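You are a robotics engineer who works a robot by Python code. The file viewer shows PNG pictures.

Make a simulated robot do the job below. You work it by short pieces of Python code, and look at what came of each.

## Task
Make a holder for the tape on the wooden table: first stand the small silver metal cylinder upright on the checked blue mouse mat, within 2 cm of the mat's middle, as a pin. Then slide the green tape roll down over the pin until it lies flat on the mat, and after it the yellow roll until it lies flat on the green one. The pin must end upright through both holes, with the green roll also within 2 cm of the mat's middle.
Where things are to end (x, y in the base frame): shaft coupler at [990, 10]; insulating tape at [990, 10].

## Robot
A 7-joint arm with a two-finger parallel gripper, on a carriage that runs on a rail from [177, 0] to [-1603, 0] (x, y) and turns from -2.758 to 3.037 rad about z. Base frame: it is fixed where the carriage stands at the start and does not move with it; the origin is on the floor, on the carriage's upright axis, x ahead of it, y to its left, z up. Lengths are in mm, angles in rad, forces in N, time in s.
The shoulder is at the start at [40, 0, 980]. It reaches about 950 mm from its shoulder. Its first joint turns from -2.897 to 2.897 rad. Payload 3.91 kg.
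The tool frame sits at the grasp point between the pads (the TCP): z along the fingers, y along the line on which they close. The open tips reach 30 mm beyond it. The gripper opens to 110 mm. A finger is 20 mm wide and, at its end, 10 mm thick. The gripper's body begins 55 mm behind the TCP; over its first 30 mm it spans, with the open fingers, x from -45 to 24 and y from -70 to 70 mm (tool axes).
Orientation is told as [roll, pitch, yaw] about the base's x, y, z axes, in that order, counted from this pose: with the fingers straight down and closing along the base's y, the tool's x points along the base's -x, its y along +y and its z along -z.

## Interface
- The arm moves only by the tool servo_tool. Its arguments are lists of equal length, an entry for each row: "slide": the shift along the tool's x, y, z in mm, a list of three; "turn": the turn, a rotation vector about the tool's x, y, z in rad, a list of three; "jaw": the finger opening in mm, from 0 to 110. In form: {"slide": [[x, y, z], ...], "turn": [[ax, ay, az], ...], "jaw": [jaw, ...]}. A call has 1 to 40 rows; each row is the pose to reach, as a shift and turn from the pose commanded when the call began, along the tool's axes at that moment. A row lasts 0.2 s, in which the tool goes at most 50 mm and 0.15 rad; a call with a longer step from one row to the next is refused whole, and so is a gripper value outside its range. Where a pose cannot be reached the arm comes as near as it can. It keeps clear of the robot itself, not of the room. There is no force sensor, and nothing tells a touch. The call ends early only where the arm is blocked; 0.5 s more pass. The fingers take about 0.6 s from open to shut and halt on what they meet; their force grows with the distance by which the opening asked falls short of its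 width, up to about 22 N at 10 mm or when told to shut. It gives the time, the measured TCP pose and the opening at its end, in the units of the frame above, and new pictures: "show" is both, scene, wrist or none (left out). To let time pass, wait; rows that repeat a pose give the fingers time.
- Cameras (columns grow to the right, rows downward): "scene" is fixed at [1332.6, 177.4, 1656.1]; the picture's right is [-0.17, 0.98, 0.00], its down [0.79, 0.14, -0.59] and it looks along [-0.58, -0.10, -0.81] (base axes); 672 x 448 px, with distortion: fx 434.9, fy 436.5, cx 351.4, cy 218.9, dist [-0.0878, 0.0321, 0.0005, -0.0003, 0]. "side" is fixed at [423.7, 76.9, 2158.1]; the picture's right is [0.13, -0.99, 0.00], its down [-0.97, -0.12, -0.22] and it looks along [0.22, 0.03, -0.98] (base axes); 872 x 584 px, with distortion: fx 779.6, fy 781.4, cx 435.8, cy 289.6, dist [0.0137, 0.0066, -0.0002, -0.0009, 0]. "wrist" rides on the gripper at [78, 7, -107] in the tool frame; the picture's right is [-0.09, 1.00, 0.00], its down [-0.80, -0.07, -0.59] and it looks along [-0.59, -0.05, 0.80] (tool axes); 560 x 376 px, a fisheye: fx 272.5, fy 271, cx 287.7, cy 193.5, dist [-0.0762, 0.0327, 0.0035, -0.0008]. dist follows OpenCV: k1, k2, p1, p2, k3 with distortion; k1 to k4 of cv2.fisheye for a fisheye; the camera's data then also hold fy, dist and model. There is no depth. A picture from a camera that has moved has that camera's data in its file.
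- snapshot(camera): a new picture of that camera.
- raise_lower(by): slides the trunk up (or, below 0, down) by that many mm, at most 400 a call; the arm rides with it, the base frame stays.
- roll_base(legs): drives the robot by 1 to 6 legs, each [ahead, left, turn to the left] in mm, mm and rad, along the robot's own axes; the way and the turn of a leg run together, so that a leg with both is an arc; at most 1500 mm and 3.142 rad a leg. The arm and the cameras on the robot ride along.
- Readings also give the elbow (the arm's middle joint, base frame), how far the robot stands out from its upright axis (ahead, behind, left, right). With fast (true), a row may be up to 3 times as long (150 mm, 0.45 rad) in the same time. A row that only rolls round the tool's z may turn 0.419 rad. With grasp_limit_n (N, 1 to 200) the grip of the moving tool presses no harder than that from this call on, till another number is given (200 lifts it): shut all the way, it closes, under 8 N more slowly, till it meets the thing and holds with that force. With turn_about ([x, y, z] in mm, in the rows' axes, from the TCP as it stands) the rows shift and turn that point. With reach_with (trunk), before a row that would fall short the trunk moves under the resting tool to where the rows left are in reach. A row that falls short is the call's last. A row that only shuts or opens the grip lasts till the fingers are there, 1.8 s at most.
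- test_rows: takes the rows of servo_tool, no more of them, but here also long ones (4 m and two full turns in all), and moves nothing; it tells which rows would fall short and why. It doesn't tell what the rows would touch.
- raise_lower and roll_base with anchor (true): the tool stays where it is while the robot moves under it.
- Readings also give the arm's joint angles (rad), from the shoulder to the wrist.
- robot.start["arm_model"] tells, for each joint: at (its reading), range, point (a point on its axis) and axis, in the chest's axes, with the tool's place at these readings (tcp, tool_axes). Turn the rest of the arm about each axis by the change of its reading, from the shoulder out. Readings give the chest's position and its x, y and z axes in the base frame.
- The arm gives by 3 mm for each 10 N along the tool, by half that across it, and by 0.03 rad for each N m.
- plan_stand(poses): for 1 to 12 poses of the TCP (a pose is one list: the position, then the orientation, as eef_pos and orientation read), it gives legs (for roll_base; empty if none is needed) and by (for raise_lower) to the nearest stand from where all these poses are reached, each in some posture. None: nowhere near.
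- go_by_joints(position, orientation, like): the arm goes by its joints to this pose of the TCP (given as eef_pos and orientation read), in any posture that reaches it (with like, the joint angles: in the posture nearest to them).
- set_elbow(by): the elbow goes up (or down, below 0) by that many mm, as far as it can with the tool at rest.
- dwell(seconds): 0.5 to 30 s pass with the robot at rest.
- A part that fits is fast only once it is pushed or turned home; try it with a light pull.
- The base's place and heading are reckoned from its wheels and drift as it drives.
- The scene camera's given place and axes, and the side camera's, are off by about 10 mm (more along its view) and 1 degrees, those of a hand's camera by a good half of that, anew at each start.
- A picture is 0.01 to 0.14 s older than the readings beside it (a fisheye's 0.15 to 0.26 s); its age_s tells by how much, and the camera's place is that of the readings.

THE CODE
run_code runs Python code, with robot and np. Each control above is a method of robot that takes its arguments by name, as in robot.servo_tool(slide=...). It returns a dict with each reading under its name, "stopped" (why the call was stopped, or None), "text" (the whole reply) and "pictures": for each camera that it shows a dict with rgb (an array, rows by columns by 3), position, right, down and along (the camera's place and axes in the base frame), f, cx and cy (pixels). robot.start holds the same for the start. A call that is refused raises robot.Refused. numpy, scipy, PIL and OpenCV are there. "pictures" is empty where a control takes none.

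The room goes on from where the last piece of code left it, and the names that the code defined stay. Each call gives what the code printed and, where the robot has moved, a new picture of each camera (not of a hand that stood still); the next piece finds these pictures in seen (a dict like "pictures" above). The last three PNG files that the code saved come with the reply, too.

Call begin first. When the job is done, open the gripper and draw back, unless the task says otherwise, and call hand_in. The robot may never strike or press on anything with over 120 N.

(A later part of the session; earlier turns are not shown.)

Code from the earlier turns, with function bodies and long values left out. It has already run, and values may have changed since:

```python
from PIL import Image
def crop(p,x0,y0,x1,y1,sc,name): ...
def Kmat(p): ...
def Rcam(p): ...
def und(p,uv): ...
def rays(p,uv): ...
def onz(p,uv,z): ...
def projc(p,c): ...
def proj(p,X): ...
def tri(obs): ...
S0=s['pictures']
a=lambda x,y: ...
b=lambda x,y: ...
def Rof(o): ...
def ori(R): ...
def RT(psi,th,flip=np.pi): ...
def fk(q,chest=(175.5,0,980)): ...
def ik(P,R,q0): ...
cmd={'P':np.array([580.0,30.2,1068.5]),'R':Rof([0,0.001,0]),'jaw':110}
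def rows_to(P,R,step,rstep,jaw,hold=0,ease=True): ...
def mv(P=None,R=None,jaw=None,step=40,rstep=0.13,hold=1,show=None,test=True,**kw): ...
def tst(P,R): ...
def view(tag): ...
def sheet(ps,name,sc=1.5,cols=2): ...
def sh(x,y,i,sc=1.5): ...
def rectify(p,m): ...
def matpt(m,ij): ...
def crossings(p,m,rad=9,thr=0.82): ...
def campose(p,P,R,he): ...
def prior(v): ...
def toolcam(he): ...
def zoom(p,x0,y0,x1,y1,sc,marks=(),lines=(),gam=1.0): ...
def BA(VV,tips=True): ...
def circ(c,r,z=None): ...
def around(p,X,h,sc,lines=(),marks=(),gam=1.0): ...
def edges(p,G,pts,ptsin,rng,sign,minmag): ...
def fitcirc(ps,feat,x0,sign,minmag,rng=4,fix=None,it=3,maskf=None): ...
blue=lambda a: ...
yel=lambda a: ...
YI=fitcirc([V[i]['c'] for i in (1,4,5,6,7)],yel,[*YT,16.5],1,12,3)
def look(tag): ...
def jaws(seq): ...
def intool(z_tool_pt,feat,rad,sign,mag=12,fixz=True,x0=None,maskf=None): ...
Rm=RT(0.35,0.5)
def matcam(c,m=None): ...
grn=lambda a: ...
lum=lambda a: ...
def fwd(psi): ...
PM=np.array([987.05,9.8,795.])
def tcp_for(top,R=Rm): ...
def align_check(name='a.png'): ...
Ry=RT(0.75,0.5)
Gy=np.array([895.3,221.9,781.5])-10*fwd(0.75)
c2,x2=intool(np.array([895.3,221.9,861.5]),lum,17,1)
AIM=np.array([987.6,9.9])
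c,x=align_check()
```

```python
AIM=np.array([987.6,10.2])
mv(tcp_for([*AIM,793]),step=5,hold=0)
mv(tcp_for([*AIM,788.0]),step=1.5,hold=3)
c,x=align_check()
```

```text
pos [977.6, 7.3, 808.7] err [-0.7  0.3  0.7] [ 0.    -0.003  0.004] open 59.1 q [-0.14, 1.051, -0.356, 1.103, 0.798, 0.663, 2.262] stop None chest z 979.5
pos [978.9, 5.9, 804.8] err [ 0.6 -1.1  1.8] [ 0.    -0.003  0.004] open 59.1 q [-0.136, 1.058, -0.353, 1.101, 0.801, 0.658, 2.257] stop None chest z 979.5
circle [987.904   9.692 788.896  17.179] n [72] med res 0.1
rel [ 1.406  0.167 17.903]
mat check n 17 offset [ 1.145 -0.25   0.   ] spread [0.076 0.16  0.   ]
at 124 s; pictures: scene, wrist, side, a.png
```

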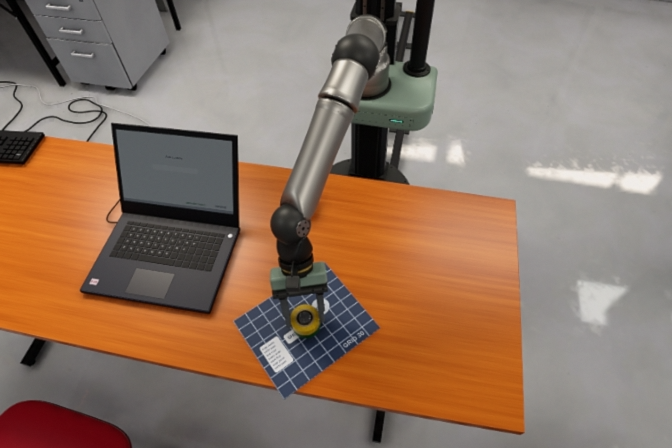

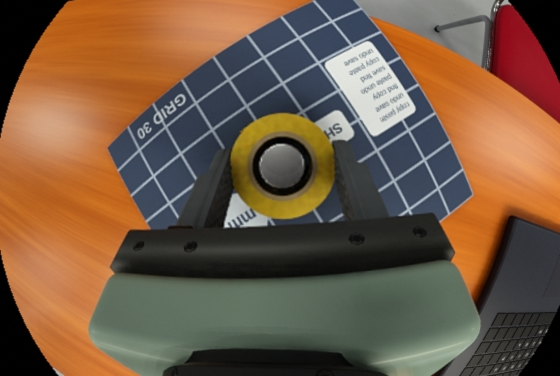

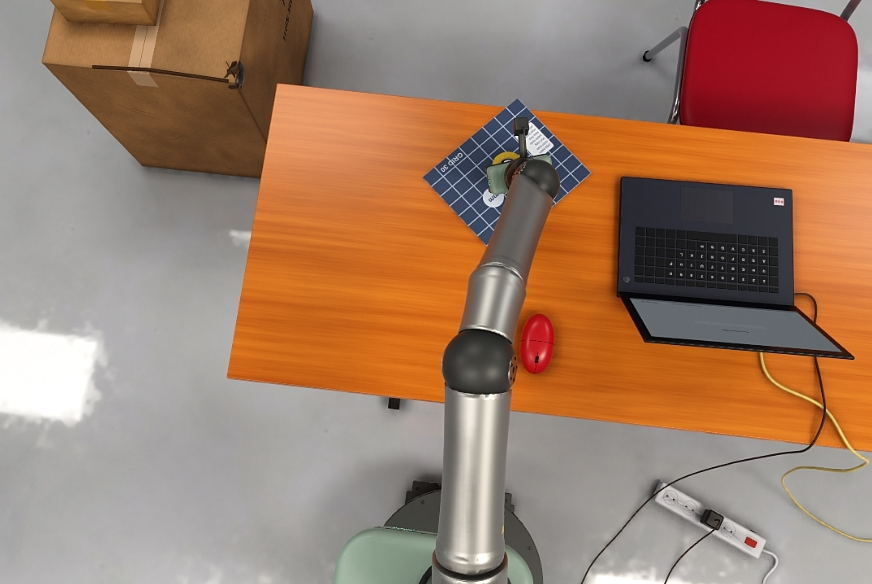

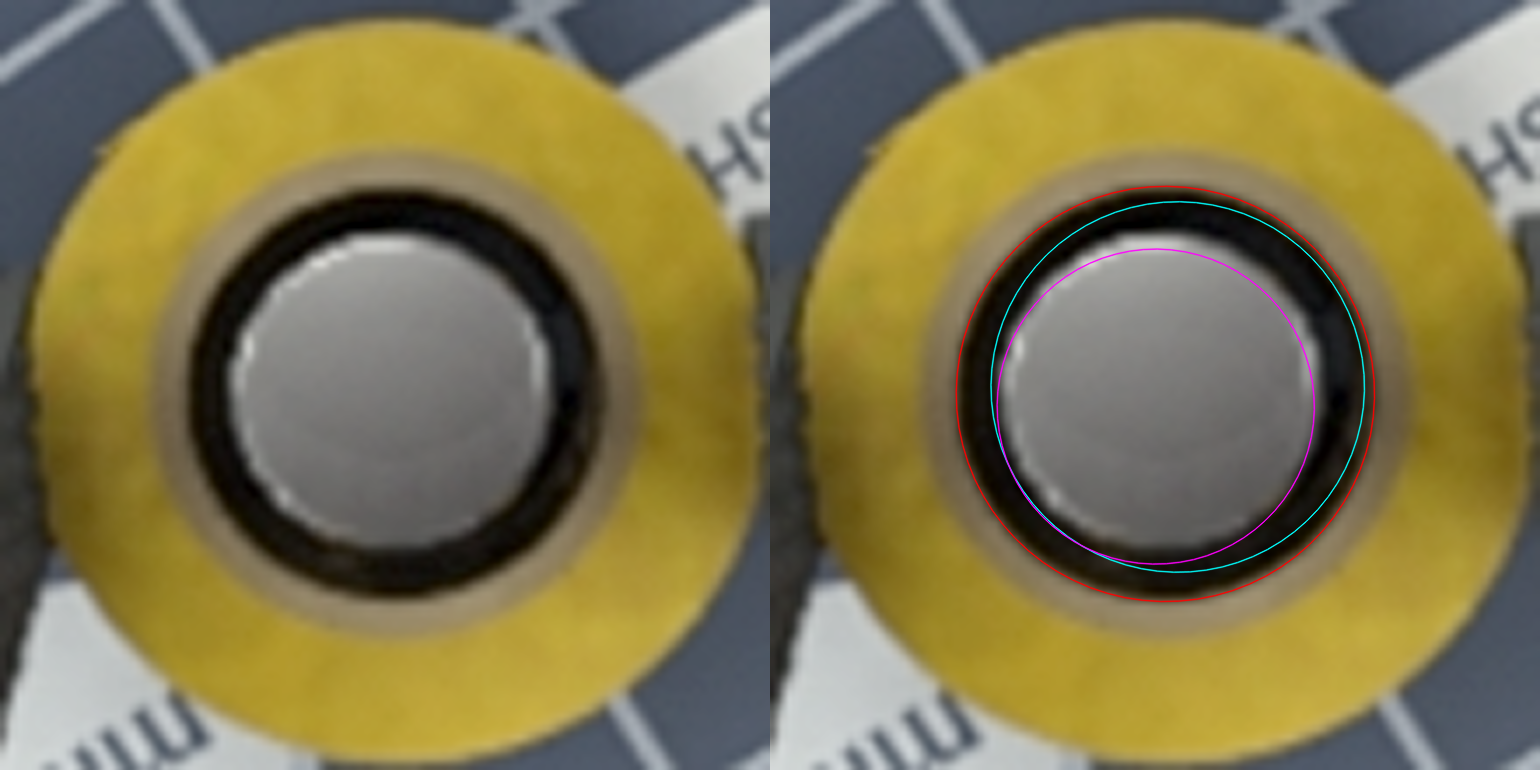

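```python
jaws([50,54,57,60,63,67,74,84,95,95,95])
mv(cmd['P']+[0,0,75],step=15,hold=3);f0=look('f0');matcam(f0)
mv([880,110,880],RT(0.5,0.5),jaw=110,step=30,hold=1)
mv([900,150,830],RT(0.8,0.5),step=25,hold=3);f1=look('f1');matcam(f1)
mv([840,10,860],RT(0.4,0.6),step=30,hold=3);f2=look('f2');matcam(f2)
ctr=[987.1,10.1]
YF=fitcirc([f0,f1,f2],lambda a:a[...,0]+a[...,1]-2*a[...,2],[*ctr,788.5,31],-1,15,3)
L=[(circ(ctr,31,z),col) for z,col in ((750.5,(0,255,255)),(769.5,(255,255,255)),(788.5,(255,0,0)))]+[(circ(PM,12.5),(255,0,255))]
Image.fromarray(np.vstack([np.hstack([around(q,[*ctr,775],52,5,l,gam=.8) for q in (f0,f1,f2)]) for l in ((),L)])).save('a.png')
```

```text
opening 95.5 [977.4, 5.5, 803.8] None
pos [977.2, 7.4, 879.4] err [-1.1  0.4  1.4] [ 0.    -0.003  0.   ] open 95.5 q [-0.161, 0.965, -0.408, 1.075, 0.749, 0.775, 2.335] stop None chest z 979.5
mat check n 17 offset [0.72  0.069 0.   ] spread [0.205 0.241 0.   ]
pos [878.1, 110.1, 881.3] err [-1.9  0.1  1.3] [-0.004 -0.004 -0.005] open 109.6 q [-0.328, 0.712, -0.323, 1.532, 0.766, 0.562, 2.189] stop None chest z 979.5
pos [898.1, 148.9, 831.0] err [-1.9 -1.1  1. ] [ 0.002  0.001 -0.002] open 109.6 q [-0.236, 0.864, -0.173, 1.372, 0.768, 0.639, 1.925] stop None chest z 979.5
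mat check n 17 offset [ 1.191 -1.9    0.   ] spread [0.439 0.802 0.   ]
pos [839.5, 10.2, 861.0] err [-0.5  0.2  1. ] [-0.003  0.002  0.001] open 109.6 q [0.002, 0.611, -0.089, 1.792, 1.028, 0.356, 1.768] stop None chest z 979.5
mat check n 28 offset [1.605 0.848 0.   ] spread [0.217 0.313 0.   ]
circle [987.075  10.078 790.888  30.866] n [72, 70, 68] med res 0.3
at 136 s; pictures: scene, wrist, side, a.png
```

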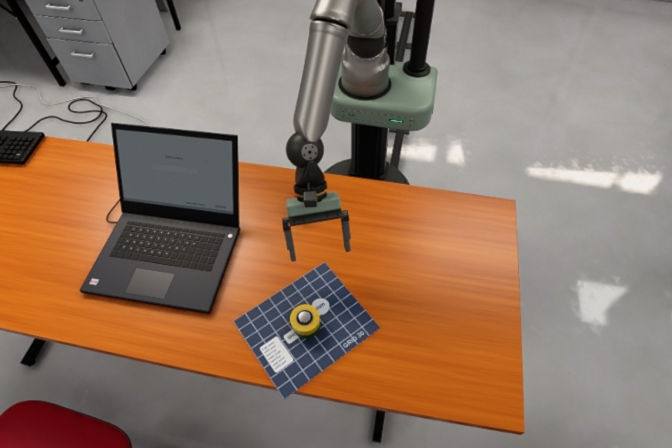

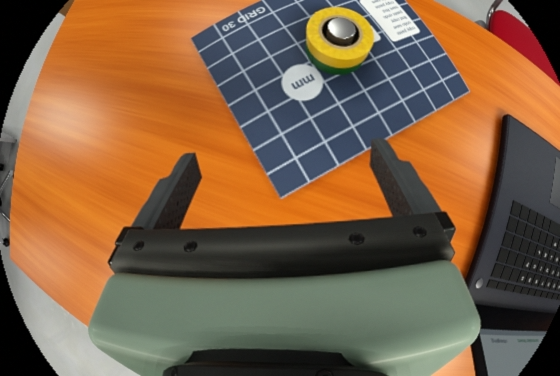

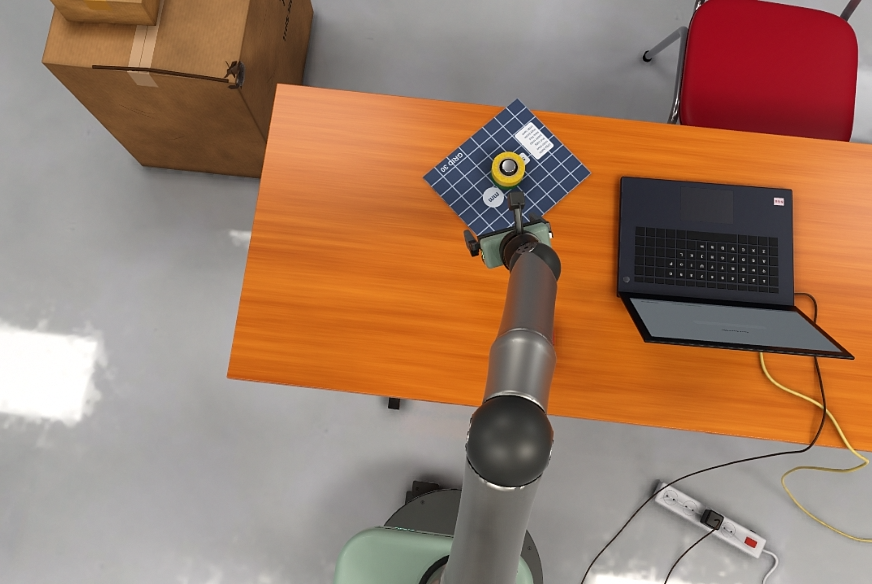

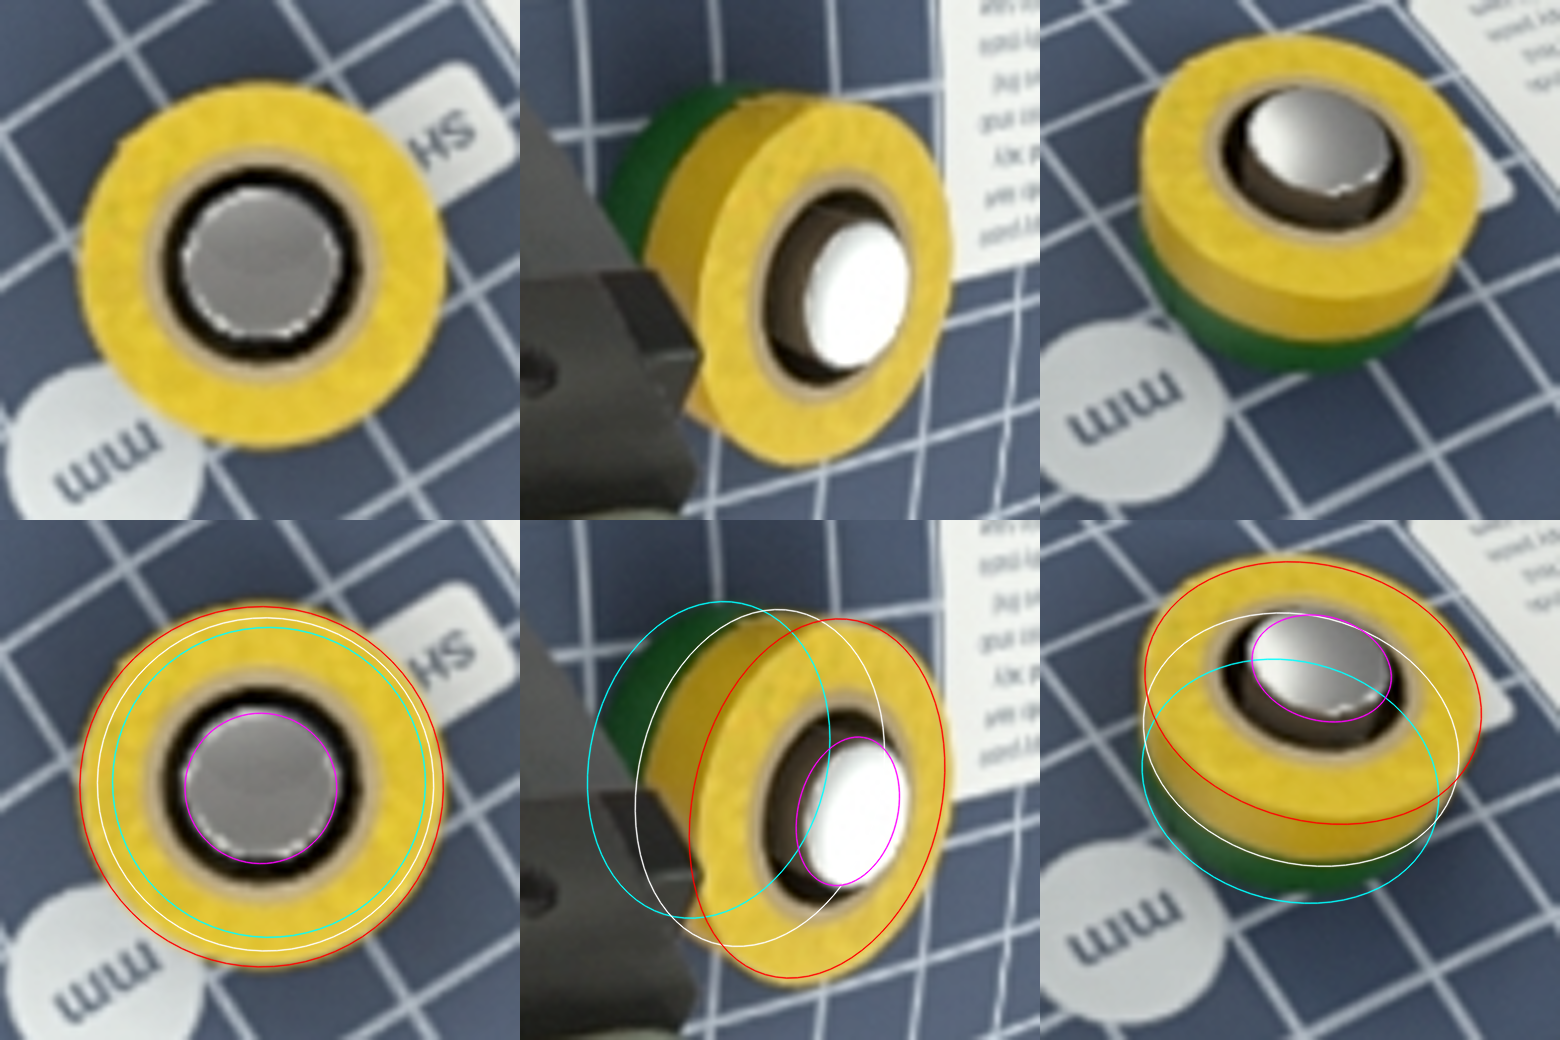

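```python
mv([700,220,1000],RT(0.9,0.3),step=35,hold=1)
robot.dwell(seconds=3)
ps=robot.snapshot(camera='scene')['pictures']['scene'];pd=robot.snapshot(camera='side')['pictures']['side']
Image.fromarray(np.vstack([np.hstack([zoom(q,60,110,400,410,2) for q in (S0['scene'],ps)]),np.hstack([zoom(q,400,85,740,385,2) for q in (S0['side'],pd)])])).save('a.png')
```

```text
pos [698.5, 219.4, 1001.5] err [-1.5 -0.6  1.5] [0.002 0.001 0.001] open 109.6 q [-0.646, 0.3, -0.337, 1.778, 0.347, 0.852, 2.375] stop None chest z 979.5
at 142 s; pictures: scene, wrist, side, a.png
```

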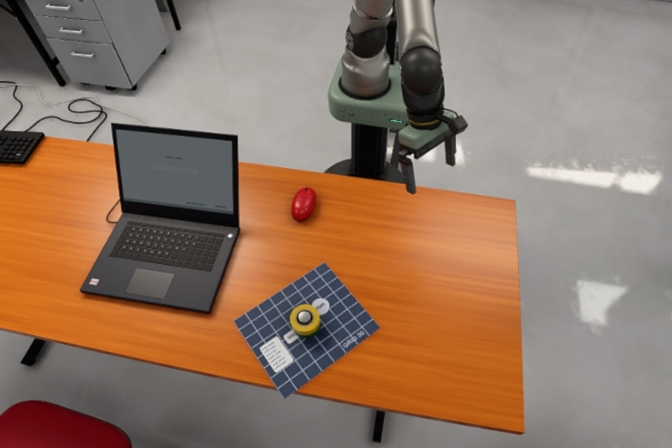

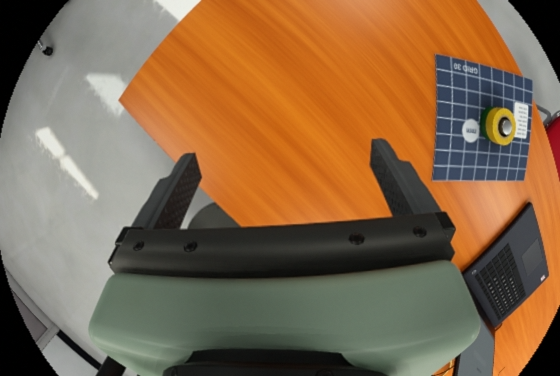

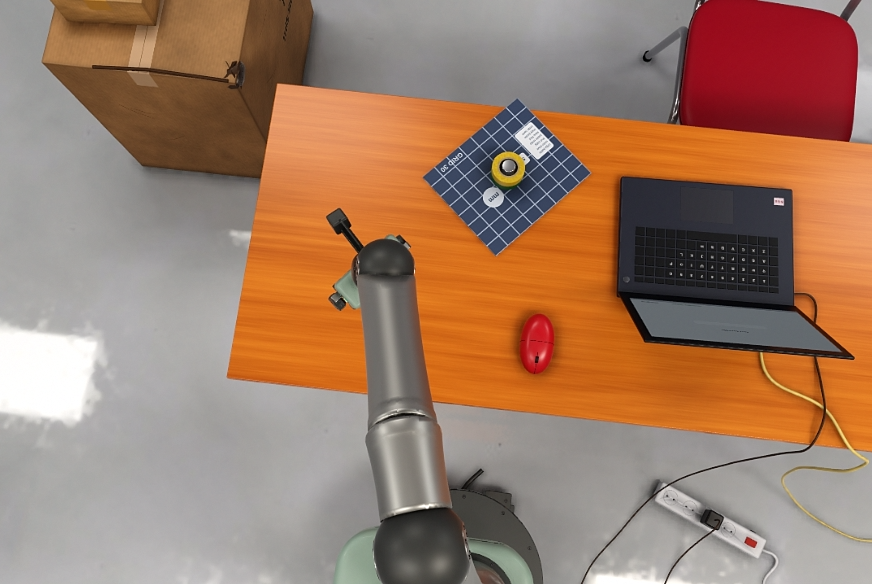

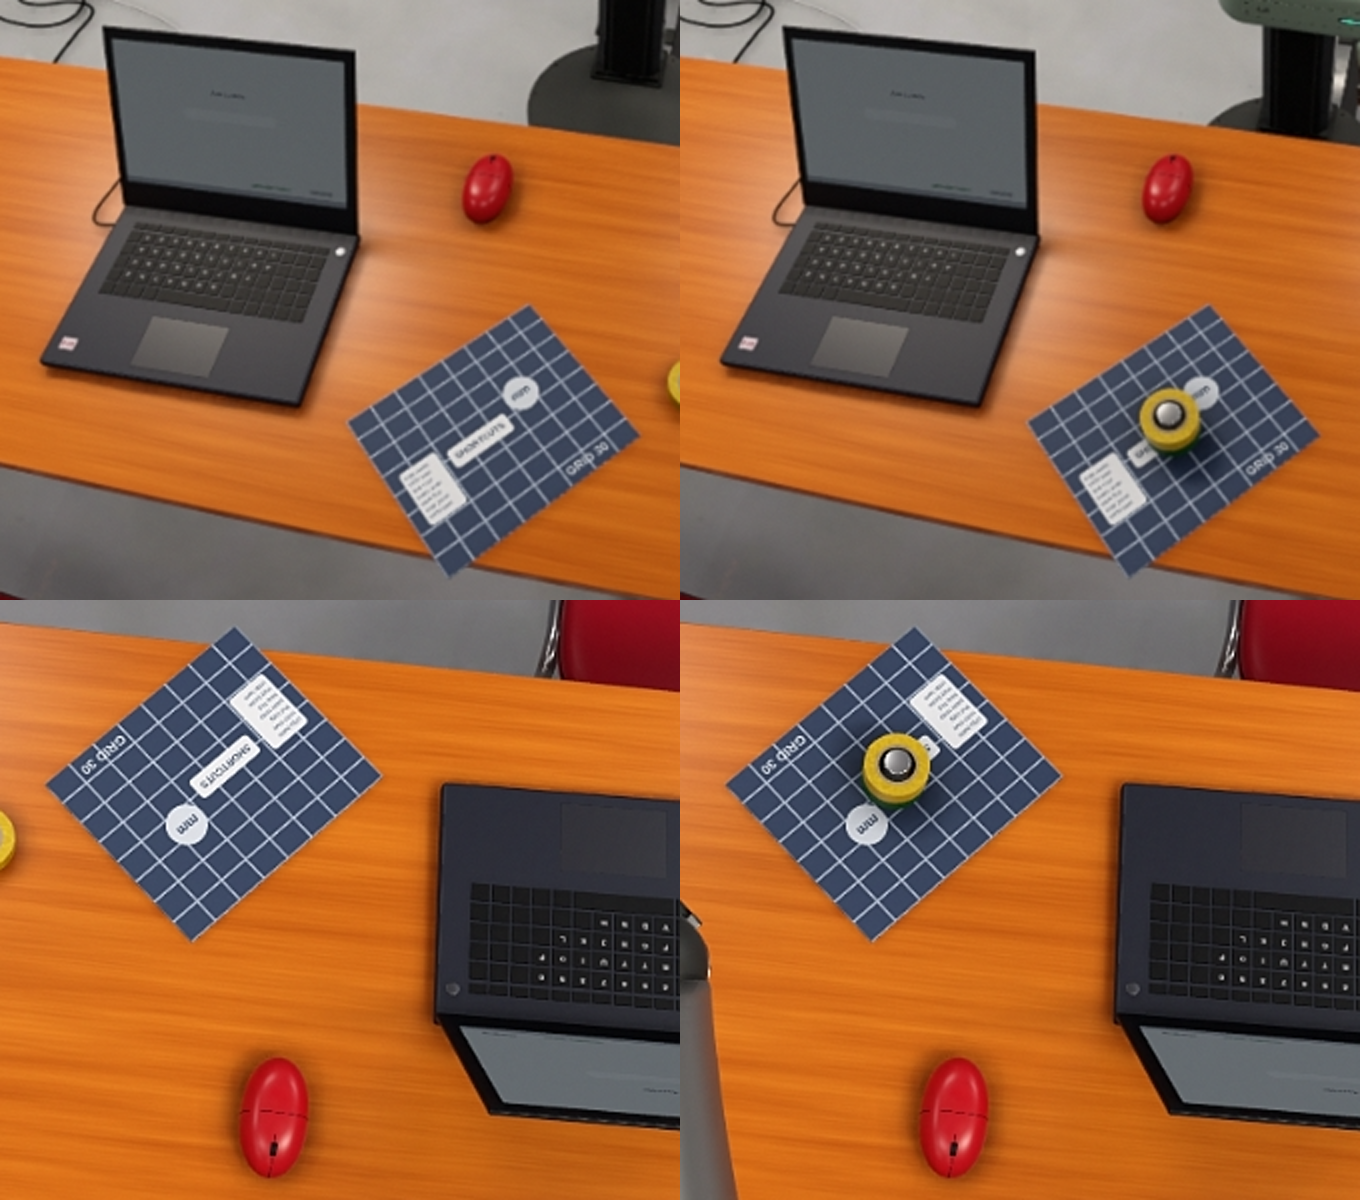

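Request:
hand_in()

```text
Handed in.
```

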